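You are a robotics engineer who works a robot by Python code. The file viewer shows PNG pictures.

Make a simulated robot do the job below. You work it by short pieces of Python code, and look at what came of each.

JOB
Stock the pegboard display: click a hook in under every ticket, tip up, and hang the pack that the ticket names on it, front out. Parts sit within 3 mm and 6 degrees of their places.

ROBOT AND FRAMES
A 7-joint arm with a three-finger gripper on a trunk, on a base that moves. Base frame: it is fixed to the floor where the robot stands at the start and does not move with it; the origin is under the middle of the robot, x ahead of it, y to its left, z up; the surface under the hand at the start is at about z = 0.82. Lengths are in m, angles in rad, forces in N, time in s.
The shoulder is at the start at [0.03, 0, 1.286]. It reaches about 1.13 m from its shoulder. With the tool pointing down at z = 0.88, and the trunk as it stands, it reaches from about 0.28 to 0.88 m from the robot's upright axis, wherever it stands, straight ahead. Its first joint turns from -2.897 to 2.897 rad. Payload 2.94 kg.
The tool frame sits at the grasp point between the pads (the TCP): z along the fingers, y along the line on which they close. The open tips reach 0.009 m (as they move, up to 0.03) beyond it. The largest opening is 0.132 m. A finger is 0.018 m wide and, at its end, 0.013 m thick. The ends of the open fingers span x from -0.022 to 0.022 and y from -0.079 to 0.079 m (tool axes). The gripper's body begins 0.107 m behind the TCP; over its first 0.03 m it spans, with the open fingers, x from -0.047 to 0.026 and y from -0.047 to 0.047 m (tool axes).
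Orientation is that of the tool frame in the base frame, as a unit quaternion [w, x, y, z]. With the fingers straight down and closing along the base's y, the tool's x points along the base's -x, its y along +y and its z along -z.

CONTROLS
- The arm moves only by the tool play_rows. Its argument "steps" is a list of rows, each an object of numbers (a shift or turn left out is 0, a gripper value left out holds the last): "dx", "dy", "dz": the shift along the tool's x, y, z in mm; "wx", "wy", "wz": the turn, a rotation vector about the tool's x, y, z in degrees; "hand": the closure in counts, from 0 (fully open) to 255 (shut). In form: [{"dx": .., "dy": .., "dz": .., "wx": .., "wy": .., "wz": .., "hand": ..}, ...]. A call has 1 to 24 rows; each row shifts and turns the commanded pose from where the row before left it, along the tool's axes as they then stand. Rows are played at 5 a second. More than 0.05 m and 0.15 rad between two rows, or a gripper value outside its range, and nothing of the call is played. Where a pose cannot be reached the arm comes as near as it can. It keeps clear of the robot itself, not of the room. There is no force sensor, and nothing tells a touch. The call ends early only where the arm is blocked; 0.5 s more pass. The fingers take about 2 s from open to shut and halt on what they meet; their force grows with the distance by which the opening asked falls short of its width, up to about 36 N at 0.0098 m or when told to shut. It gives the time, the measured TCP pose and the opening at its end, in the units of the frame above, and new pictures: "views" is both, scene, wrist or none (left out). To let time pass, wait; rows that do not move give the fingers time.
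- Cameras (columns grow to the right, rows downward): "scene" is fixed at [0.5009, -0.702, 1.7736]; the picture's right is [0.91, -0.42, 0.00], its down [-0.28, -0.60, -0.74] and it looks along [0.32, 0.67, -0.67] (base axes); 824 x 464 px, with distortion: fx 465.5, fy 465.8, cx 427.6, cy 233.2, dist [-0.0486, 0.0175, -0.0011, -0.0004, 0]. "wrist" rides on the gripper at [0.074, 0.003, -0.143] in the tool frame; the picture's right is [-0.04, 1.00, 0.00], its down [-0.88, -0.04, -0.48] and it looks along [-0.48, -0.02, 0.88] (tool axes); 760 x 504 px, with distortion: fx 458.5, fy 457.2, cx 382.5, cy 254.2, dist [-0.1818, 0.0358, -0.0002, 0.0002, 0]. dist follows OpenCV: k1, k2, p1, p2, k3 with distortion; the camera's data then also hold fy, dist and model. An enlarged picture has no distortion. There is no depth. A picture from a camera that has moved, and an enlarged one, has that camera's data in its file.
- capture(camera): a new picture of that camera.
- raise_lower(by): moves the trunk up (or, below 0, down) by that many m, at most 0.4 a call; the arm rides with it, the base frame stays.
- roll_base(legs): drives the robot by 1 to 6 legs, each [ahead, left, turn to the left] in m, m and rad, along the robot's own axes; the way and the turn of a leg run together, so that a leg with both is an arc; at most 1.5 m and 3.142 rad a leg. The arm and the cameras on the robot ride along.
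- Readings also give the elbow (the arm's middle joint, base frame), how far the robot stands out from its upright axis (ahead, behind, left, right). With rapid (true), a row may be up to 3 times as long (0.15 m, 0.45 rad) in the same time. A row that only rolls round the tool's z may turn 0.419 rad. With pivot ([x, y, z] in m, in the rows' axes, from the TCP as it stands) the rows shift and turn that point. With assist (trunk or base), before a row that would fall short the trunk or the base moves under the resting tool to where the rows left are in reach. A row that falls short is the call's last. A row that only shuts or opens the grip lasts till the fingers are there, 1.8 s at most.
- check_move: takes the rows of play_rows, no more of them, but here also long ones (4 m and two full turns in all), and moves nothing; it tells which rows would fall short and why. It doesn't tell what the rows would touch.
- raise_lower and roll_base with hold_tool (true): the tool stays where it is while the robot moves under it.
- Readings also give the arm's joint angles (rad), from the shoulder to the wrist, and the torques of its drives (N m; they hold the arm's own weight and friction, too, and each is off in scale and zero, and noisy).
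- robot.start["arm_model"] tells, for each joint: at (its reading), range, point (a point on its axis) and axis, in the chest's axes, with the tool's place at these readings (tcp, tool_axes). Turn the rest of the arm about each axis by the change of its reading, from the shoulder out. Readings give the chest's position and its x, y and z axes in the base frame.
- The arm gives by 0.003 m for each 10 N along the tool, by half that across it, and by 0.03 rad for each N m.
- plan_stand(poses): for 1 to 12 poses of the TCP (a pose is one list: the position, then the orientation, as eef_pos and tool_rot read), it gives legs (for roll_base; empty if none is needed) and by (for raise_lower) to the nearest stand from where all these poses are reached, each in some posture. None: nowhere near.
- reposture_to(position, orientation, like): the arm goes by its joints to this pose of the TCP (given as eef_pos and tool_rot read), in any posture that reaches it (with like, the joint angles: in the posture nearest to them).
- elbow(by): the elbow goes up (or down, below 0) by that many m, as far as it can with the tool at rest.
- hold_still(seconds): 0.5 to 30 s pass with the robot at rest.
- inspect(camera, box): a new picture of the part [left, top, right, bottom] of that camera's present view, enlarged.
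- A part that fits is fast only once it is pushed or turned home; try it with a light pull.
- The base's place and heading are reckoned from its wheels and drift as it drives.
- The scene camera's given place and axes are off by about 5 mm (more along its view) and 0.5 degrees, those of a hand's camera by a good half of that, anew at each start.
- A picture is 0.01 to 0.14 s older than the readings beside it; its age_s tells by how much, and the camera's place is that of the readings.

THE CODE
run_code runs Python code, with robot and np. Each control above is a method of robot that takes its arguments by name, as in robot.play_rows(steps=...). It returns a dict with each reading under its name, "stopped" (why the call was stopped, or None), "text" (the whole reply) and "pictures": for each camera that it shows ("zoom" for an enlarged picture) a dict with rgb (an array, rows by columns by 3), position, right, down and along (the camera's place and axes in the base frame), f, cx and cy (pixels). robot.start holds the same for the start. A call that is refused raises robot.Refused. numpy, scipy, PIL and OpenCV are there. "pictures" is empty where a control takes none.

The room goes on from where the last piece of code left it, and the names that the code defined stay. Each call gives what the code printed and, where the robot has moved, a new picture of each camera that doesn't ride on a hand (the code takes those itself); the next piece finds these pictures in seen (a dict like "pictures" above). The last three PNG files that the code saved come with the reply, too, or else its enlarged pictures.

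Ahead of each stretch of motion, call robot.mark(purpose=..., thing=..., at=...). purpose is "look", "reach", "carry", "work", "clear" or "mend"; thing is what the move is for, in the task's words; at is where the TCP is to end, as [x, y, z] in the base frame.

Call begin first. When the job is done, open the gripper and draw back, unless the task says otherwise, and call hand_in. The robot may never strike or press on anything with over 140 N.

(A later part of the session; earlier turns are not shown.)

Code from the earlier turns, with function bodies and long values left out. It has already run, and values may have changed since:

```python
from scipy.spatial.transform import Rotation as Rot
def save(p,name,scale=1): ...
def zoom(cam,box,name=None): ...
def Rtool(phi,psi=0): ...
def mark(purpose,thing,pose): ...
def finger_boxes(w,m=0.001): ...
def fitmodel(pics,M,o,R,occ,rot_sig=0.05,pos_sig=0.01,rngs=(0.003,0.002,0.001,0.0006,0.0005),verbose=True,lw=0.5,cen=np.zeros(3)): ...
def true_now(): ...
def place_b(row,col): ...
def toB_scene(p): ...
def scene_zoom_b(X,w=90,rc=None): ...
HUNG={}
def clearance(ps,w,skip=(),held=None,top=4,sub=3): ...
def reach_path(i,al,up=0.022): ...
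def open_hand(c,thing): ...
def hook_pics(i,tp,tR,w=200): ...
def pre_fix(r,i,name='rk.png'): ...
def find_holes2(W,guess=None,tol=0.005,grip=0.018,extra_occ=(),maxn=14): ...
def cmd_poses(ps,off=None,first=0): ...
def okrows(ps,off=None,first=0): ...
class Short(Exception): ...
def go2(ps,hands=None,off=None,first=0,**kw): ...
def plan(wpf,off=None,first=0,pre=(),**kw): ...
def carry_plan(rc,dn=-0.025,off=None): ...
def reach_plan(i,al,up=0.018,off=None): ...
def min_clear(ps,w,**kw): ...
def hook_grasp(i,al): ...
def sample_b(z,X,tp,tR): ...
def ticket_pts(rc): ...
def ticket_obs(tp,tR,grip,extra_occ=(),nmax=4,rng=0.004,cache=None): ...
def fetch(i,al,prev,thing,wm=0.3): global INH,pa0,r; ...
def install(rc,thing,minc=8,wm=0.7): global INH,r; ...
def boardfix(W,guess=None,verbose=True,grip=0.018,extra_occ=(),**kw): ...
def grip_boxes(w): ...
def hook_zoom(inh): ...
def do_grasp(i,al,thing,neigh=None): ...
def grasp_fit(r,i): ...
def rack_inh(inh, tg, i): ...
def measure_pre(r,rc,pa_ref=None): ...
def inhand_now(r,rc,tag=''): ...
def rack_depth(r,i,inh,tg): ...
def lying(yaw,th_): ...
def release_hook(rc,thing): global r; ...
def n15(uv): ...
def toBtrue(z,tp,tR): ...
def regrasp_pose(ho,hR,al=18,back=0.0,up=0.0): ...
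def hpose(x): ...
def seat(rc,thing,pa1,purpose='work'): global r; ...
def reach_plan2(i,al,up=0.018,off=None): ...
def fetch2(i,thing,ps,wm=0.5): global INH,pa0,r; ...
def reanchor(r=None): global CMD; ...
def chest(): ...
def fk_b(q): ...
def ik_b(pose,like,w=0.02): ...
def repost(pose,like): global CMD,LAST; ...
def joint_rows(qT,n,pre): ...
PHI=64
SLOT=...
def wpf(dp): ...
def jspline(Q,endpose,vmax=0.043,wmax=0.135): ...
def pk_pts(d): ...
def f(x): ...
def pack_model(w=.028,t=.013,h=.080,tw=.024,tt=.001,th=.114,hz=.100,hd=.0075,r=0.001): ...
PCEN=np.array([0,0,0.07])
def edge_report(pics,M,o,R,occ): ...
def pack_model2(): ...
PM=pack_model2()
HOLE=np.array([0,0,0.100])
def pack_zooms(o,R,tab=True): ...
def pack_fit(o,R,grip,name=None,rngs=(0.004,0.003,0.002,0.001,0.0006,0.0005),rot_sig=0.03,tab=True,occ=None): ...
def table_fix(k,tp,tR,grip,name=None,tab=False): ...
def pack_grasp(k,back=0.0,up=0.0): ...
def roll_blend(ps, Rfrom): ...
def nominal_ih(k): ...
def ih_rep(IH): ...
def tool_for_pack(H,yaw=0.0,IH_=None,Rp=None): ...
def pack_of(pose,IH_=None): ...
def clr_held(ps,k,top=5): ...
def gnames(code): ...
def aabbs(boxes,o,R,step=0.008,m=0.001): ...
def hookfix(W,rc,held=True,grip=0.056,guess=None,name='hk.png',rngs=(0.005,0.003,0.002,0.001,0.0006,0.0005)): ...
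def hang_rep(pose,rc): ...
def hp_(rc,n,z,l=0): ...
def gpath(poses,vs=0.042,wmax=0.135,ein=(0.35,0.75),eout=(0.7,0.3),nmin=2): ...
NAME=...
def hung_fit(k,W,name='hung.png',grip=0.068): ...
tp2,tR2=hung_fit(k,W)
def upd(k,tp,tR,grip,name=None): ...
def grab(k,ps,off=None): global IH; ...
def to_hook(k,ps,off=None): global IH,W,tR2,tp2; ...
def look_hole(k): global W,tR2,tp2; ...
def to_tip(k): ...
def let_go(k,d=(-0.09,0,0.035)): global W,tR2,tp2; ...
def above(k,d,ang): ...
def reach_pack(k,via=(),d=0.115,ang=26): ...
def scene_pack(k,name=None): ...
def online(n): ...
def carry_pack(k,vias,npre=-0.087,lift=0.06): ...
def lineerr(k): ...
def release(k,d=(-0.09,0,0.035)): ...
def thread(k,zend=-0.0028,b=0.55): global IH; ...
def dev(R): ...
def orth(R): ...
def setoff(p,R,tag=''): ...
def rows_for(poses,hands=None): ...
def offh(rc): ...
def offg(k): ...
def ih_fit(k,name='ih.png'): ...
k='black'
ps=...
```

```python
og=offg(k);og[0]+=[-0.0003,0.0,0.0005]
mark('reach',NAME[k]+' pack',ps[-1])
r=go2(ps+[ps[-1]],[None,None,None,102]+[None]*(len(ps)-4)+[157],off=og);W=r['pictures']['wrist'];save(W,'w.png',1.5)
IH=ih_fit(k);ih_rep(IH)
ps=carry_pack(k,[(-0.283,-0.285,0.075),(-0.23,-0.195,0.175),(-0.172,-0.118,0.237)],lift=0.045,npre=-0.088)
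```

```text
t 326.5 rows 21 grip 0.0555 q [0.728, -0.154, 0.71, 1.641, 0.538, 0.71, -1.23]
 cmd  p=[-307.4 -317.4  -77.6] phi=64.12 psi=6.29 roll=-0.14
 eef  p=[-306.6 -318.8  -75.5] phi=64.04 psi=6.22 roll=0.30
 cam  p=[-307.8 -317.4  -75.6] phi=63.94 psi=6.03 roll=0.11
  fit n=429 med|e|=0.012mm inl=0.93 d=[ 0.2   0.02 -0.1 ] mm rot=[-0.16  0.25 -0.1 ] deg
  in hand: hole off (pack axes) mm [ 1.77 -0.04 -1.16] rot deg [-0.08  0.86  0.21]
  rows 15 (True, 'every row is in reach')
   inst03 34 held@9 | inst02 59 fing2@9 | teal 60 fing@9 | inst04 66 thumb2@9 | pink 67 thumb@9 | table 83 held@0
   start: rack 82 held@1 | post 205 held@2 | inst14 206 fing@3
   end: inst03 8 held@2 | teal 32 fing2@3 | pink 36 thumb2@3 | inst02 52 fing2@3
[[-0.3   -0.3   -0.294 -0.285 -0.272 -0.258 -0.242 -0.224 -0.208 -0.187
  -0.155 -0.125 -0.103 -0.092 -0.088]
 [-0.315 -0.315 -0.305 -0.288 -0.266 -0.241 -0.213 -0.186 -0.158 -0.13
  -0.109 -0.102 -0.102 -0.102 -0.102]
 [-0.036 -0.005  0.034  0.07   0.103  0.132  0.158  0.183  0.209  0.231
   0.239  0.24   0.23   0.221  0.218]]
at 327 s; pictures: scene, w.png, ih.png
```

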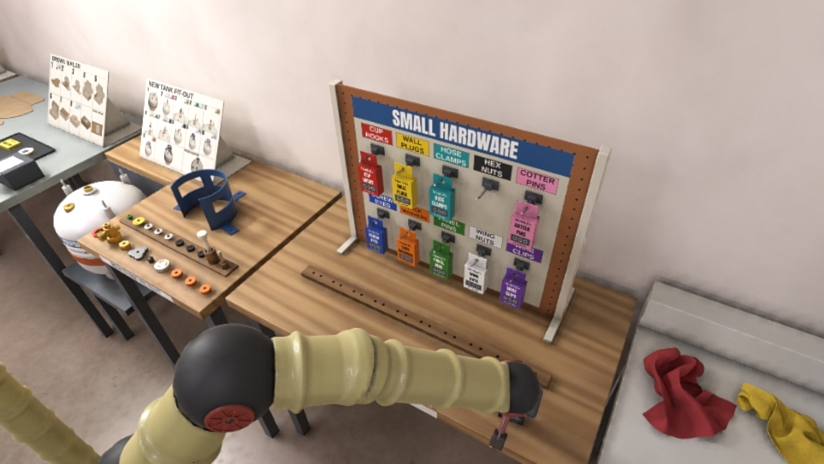

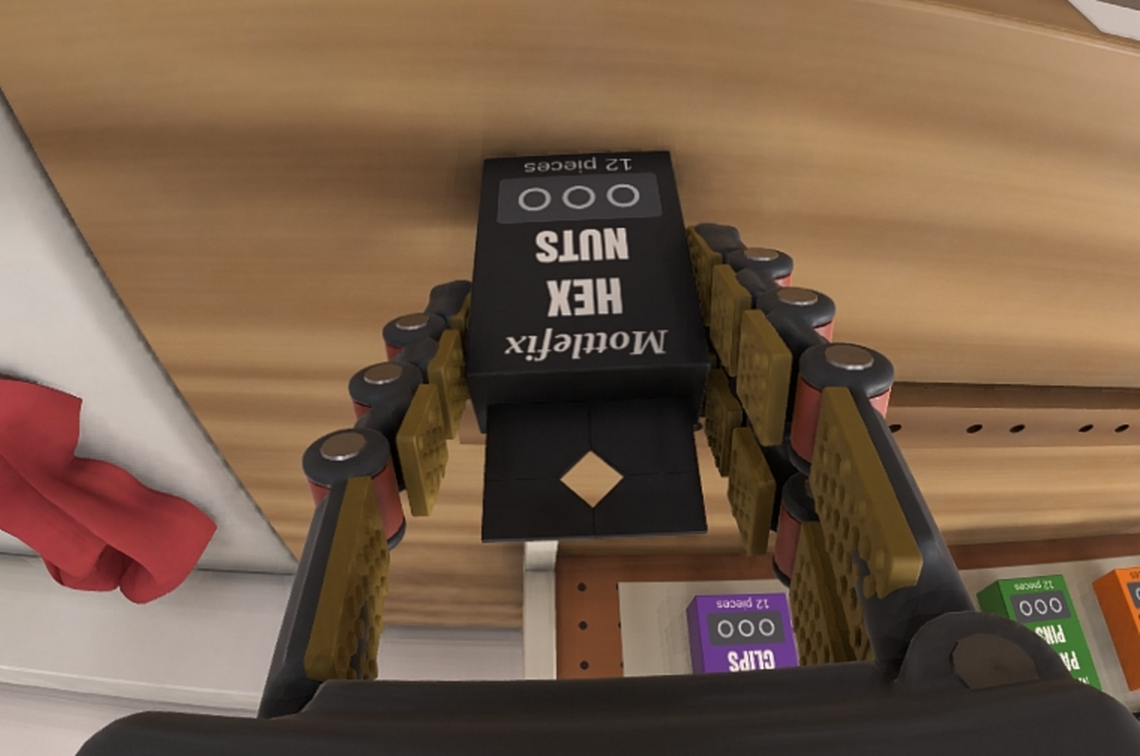

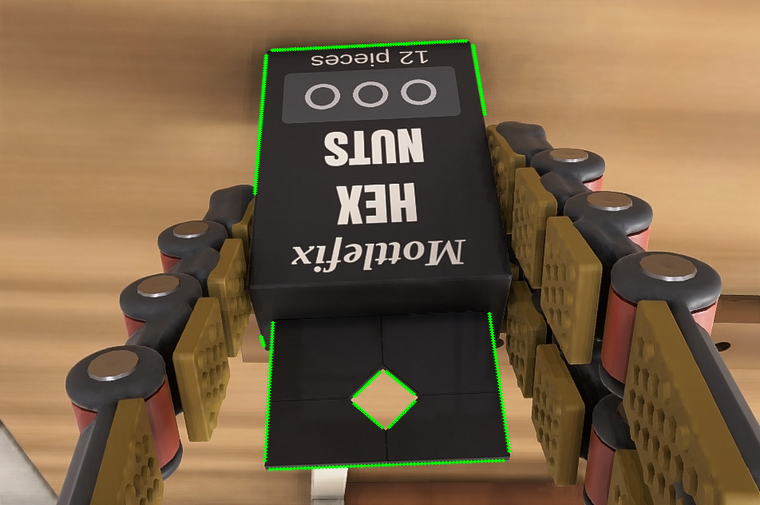

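```python
DOFF=np.array([0.0024,0.0012,0.0014])
r=to_hook(k,ps,offh(SLOT[k]));lineerr(k)
```

```text
t 330.5 rows 15 grip 0.0555 q [0.157, 0.093, 0.318, 1.169, 0.094, 1.1, -0.202]
 cmd  p=[ -97.4 -102.   191. ] phi=63.34 psi=-0.11 roll=-0.14
 eef  p=[ -97.8 -105.4  190.9] phi=63.37 psi=0.00 roll=0.14
 cam  p=[ -97.9 -104.4  193.3] phi=63.22 psi=-0.12 roll=0.11
  fit n=421 med|e|=0.030mm inl=0.89 d=[ 0.07  0.   -0.05] mm rot=[ 0.01 -0.03 -0.  ] deg
  in hand: hole off (pack axes) mm [ 1.82 -0.04 -1.21] rot deg [-0.06  0.83  0.21]
  fit n=1236 med|e|=0.104mm inl=0.78 d=[ 1.36 -1.26 -0.15] mm rot=[ 0.05 -0.01 -0.01] deg
  hooks used [(0, 3), (1, 2), (1, 4), (1, 1), (1, 0)] vs reading [-1.2  1.3 -3.3] [-0.01  0.01 -0.05]
  hole rel. place mm [-89.02  -1.57  13.78] pack rot deg [0.04 0.06 0.04]
  off the tip line: l -1.6 z -1.3 mm
at 331 s; pictures: scene, w.png, zt.png
```

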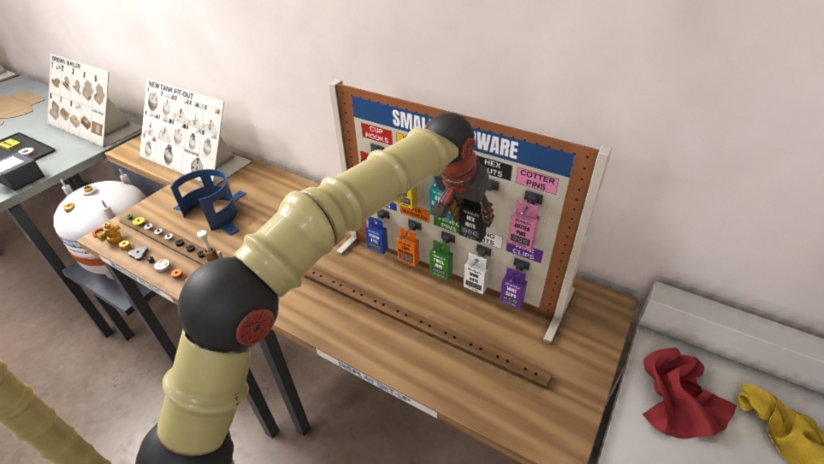

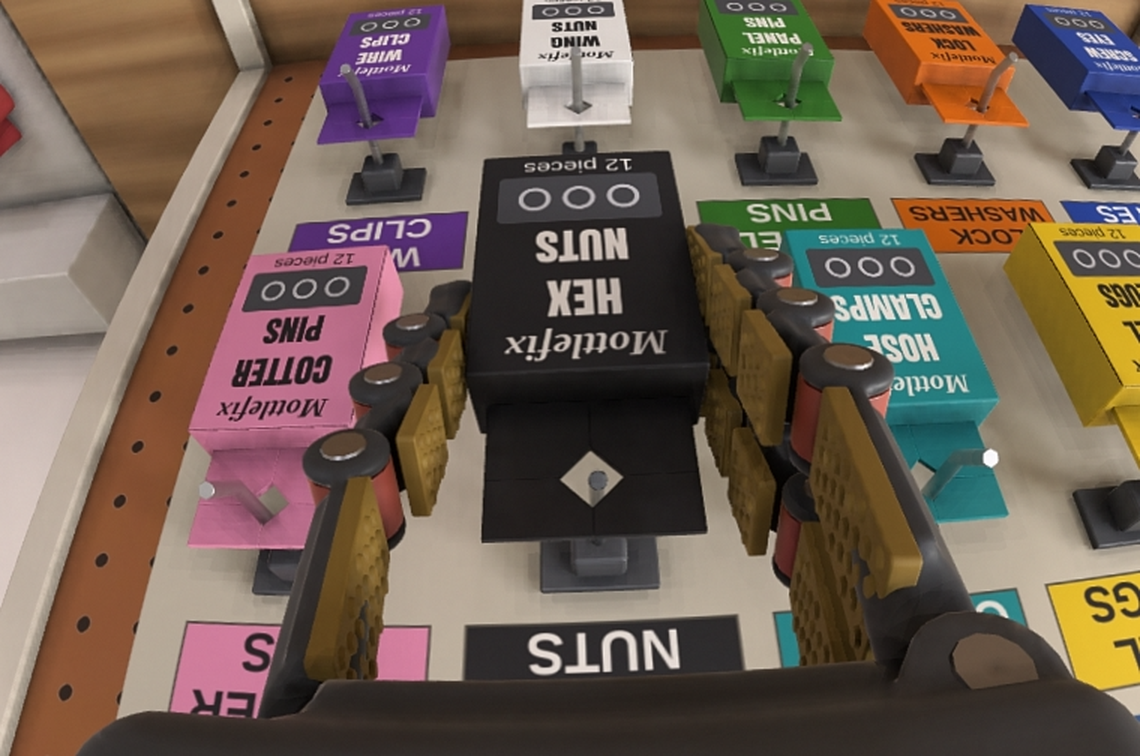

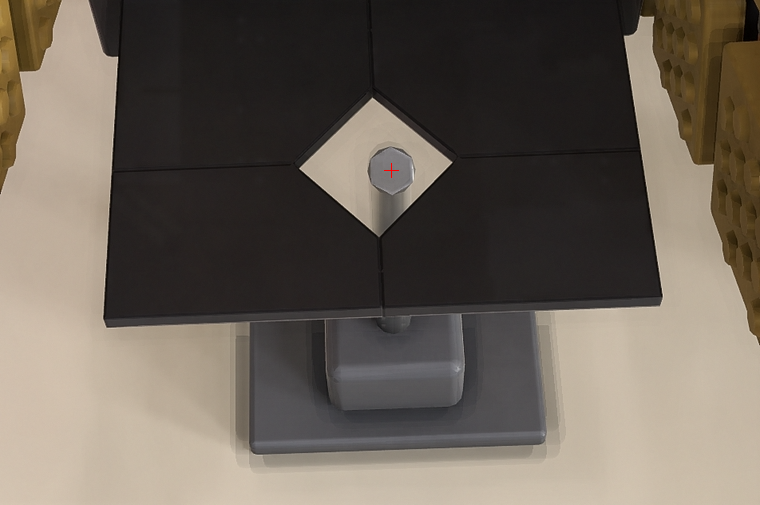

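```python
r=thread(k,zend=-0.0033,b=0.5)
```

```text
true p=[ -99.1 -103.   189.9] phi=63.23 psi=-0.17 roll=0.11  off [-1.72 -1.08 -1.05] [ 0.25 -0.11 -0.06]
  offset used [-1.7 -0.3 -0.7]
   board 15 fing@7 | pink 23 thumb2@6 | teal 24 fing2@6 | inst02 38 fing2@6
t 332.4 rows 8 grip 0.0555 q [0.141, 0.229, 0.293, 1.056, 0.086, 1.101, -0.185]
 cmd  p=[ -46.3 -101.2  173.5] phi=63.28 psi=-0.15 roll=-0.18
 eef  p=[ -46.8 -104.3  173.9] phi=63.26 psi=-0.11 roll=0.13
 cam  p=[ -46.6 -103.7  174.8] phi=63.27 psi=-0.15 roll=-0.03
  fit n=426 med|e|=0.046mm inl=0.90 d=[-0.08  0.01  0.12] mm rot=[ 0.   -0.02 -0.03] deg
  in hand: hole off (pack axes) mm [ 1.73 -0.03 -1.08] rot deg [-0.06  0.81  0.18]
  fit n=1107 med|e|=0.104mm inl=0.84 d=[ 0.7   1.03 -0.28] mm rot=[0.   0.07 0.12] deg
  hooks used [(0, 3), (0, 4), (1, 3), (1, 2), (1, 4), (1, 1)] vs reading [-1.7  1.2 -2.7] [ 0.12 -0.07 -0.  ]
  hole rel. place mm [-38.32  -0.96  -3.9 ] pack rot deg [0.04 0.02 0.03]
at 332 s; pictures: scene, zt.png
```

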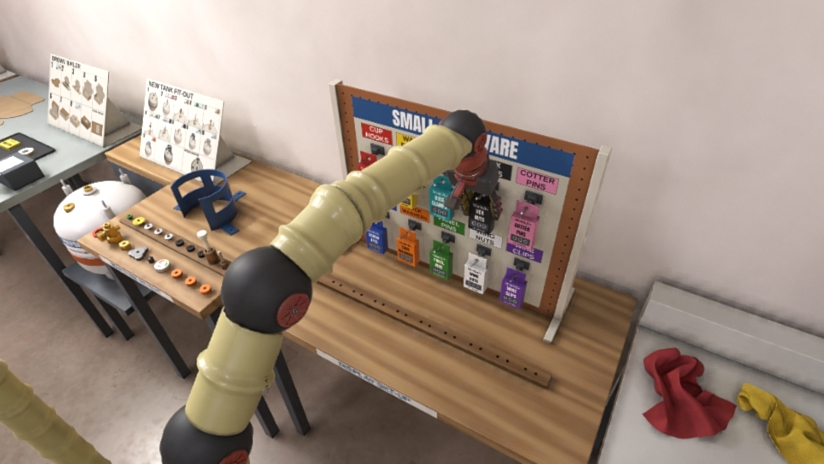

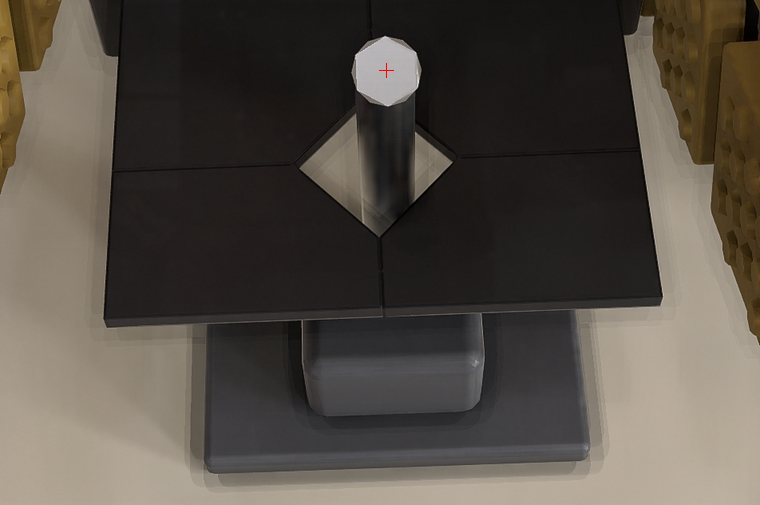

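```python
setoff(tp2,tR2,'hung black');rc=SLOT[k];p,R=true_now();H=pack_of((p,R))[0]-place_b(*rc)
HUNG[k]=place_b(*rc)+[H[0]-0.002,0,-0.0041]-HOLE
ps=gpath([(p,R),(p+[-0.10,0,0],R),(p+[-0.26,0,0],R)],vs=[0.034,0.036,0.04]);print(len(ps),okrows(ps),clearance([(p,R)]+ps[:4],0.068,top=4),'||',clearance(ps[3:],0.132,top=3))
print(np.round([q_[0][0] for q_ in ps],3))
mark('clear','HEX NUTS pack',ps[-1])
hands=[124]+[None]*4+[0]+[None]*(len(ps)-5)
r=go2([(p,R)]+ps,hands);W=r['pictures']['wrist'];save(W,'w.png',1.5);print(r['text'])
```

```text
true p=[ -48.3 -102.5  172.1] phi=63.21 psi=-0.15 roll=0.10  off [-1.96 -1.27 -1.43] [ 0.28 -0.07  0.01]
9 (True, 'every row is in reach') black 5 fing2@2 | board 15 fing@0 | pink 16 thumb2@1 | teal 18 fing2@0 || inst02 64 fing2@0 | teal 72 fing@0 | inst04 77 thumb2@0
[-0.06  -0.086 -0.121 -0.157 -0.193 -0.231 -0.269 -0.296 -0.308]
t 335.5 rows 10 grip 0.1319 q [0.25, -0.431, 0.417, 1.686, 0.143, 1.021, -0.316]
 cmd  p=[-306.3 -101.2  173.5] phi=63.28 psi=-0.15 roll=-0.18
 eef  p=[-305.8 -100.9  173. ] phi=63.27 psi=-0.25 roll=0.16
 cam  p=[-306.1 -100.1  172.7] phi=63.13 psi=-0.39 roll=0.07
time: 335.5
eef_pos: [0.7373, -0.1632, 1.1388]
tool_rot: [0.22, -0.293, 0.928, 0.071]
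grip_width: 0.1319
joint angles: [0.25, -0.431, 0.417, 1.686, 0.143, 1.021, -0.316]
joint torques: [-1.29, -7.94, -13.59, -15.11, 0.27, -0.45, 0.18]
elbow: [0.2451, -0.3756, 1.3806]
joints allow a turn about the tool's z of: [3.316, -2.618]
trunk travel left (down, up): [-0.019, 0.521]
robot x, y, heading: [0.2717, -0.3746, 0.59]
stands out: [0.524, 0.277, 0.274, 0.27]
chest position: [0.2721, -0.3719, 0.9527]
chest axes: [[0.83, 0.5577, -0.0018], [-0.5577, 0.83, -0.0006], [0.0012, 0.0015, 1.0]]
at 336 s; pictures: scene, w.png
```

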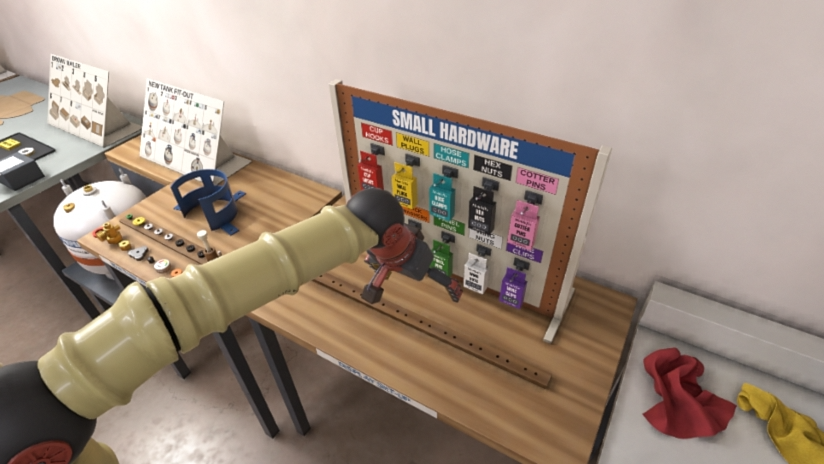

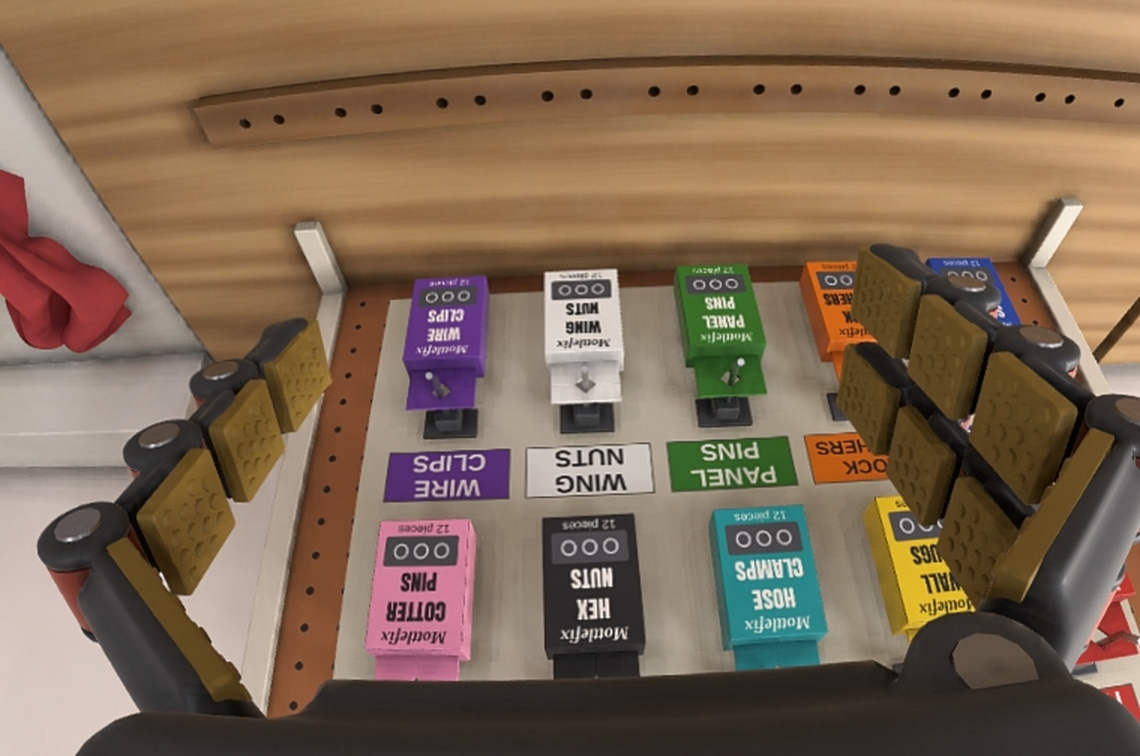

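```python
tp,tR,_=hookfix(W,(1,3),held=False,grip=0.132,guess=true_now()[0],name=None)
occ=finger_boxes(0.132,0.004)
for kk in('black','pink','teal','white','purple','green'):
    o,R_=pack_fit(tR.T@(HUNG[kk]-tp),tR.T,0.132,None,rngs=(0.002,0.001,0.0007),tab=False,occ=occ)
    print(kk,'hole rel. place',np.round((tp+tR@(o+R_@HOLE)-place_b(*SLOT[kk]))*1000,1),'rot',np.round(np.degrees(Rot.from_matrix(tR@R_).as_rotvec()),1))
for kk in('red','yellow','teal','black','pink'):
    z=scene_zoom_b(HUNG[kk]+[0,0,0.06],137);o,R_=fitmodel([z],PM,HUNG[kk],np.eye(3),[],rot_sig=0.03,pos_sig=0.002,rngs=(0.003,0.002,0.001),cen=PCEN,verbose=False)
    print('scene',kk,np.round((o+R_@HOLE-place_b(*SLOT[kk]))*1000,1),np.round(np.degrees(Rot.from_matrix(R_).as_rotvec()),1))
z=zoom('scene',[325,105,595,257]);save(z,'f1.png',1.6)
z=zoom('scene',[400,200,590,307]);save(z,'f2.png',1.3)
z=zoom('wrist',[220,130,760,488]);save(np.ascontiguousarray(z['rgb'][::-1,::-1]),'f3.png',1.5)
```

```text
fit n=547 med|e|=0.003mm inl=0.99 d=[ 1.08 -2.98  0.32] mm rot=[-0.01  0.09 -0.01] deg
  hooks used [(1, 3), (1, 2), (1, 4)] vs reading [-2.1  0.7 -2.1] [-0.01 -0.09  0.01]
  fit n=198 med|e|=0.003mm inl=1.00 d=[ 1.3  -0.49 -0.23] mm rot=[-0.93 -0.59 -0.62] deg
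black hole rel. place [-39.3  -0.   -4.3] rot [-0.9 -0.6 -0.6]
  fit n=215 med|e|=0.003mm inl=1.00 d=[ 1.14 -0.3  -0.42] mm rot=[ 0.24 -0.86  0.2 ] deg
pink hole rel. place [-41.2  -0.1  -4.1] rot [ 0.2 -0.9  0.2]
  fit n=216 med|e|=0.002mm inl=1.00 d=[ 1.27  0.4  -0.42] mm rot=[ 0.07 -0.21 -0.22] deg
teal hole rel. place [-38.5   0.4  -4.5] rot [ 0.1 -0.2 -0.2]
  fit n=394 med|e|=0.106mm inl=0.74 d=[ 4.55 -0.04 -3.14] mm rot=[-0.14  0.07 -0.31] deg
white hole rel. place [-34.9   0.1  -7.2] rot [-0.1  0.1 -0.3]
  fit n=400 med|e|=0.002mm inl=0.99 d=[ 1.74 -0.3  -0.9 ] mm rot=[-0.01 -0.51 -0.46] deg
purple hole rel. place [-38.3  -0.3  -4.7] rot [-0.  -0.5 -0.5]
  fit n=400 med|e|=0.002mm inl=0.98 d=[ 1.02  0.27 -0.6 ] mm rot=[-0.29 -0.51 -0.76] deg
green hole rel. place [-38.    0.4  -5. ] rot [-0.3 -0.5 -0.8]
scene red [-39.9   0.9  -5.1] [-0.4 -0.5 -1.1]
scene yellow [-42.5   0.4  -4.7] [-0.6 -0.7 -0.6]
scene teal [-38.3   0.7  -5. ] [ 0.1 -0.4 -0.3]
scene black [-36.4   1.2  -6.7] [-1.  -0.6 -0.7]
scene pink [-38.6   0.8  -6.1] [ 0.1 -0.7  0.3]
at 336 s; pictures: f1.png, f2.png, f3.png
```

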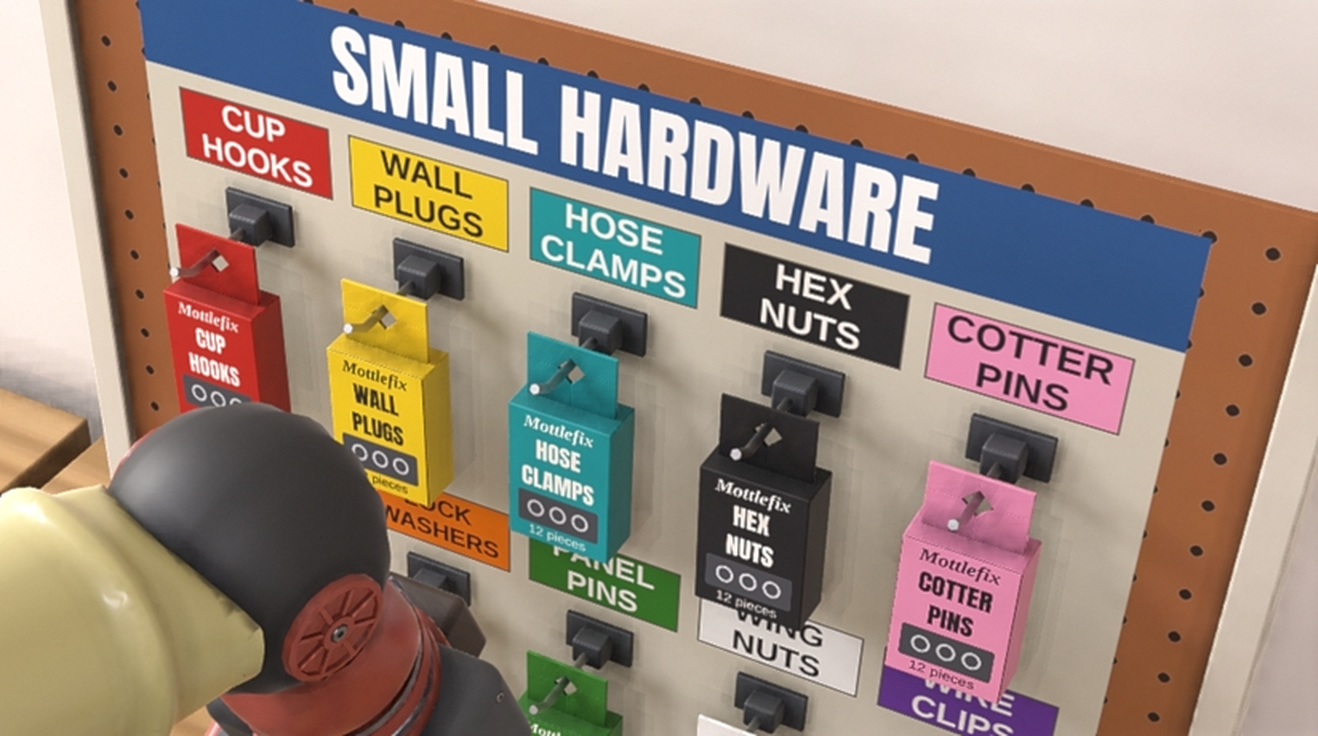

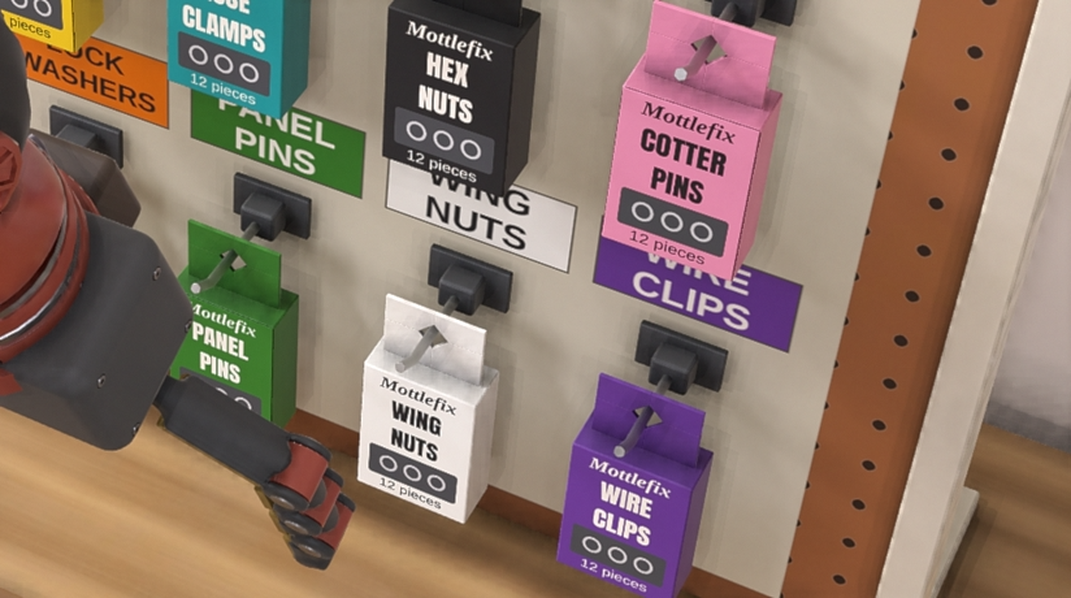

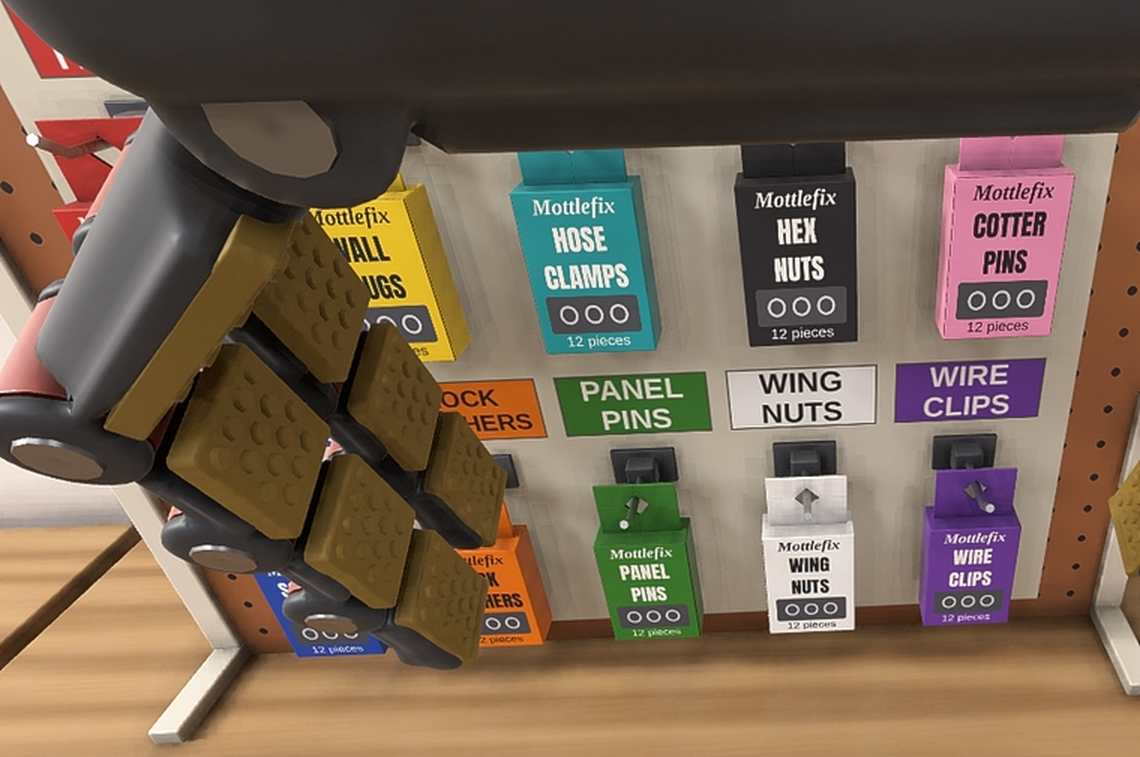

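Request:
hand_in()

```text
Handed in.
```

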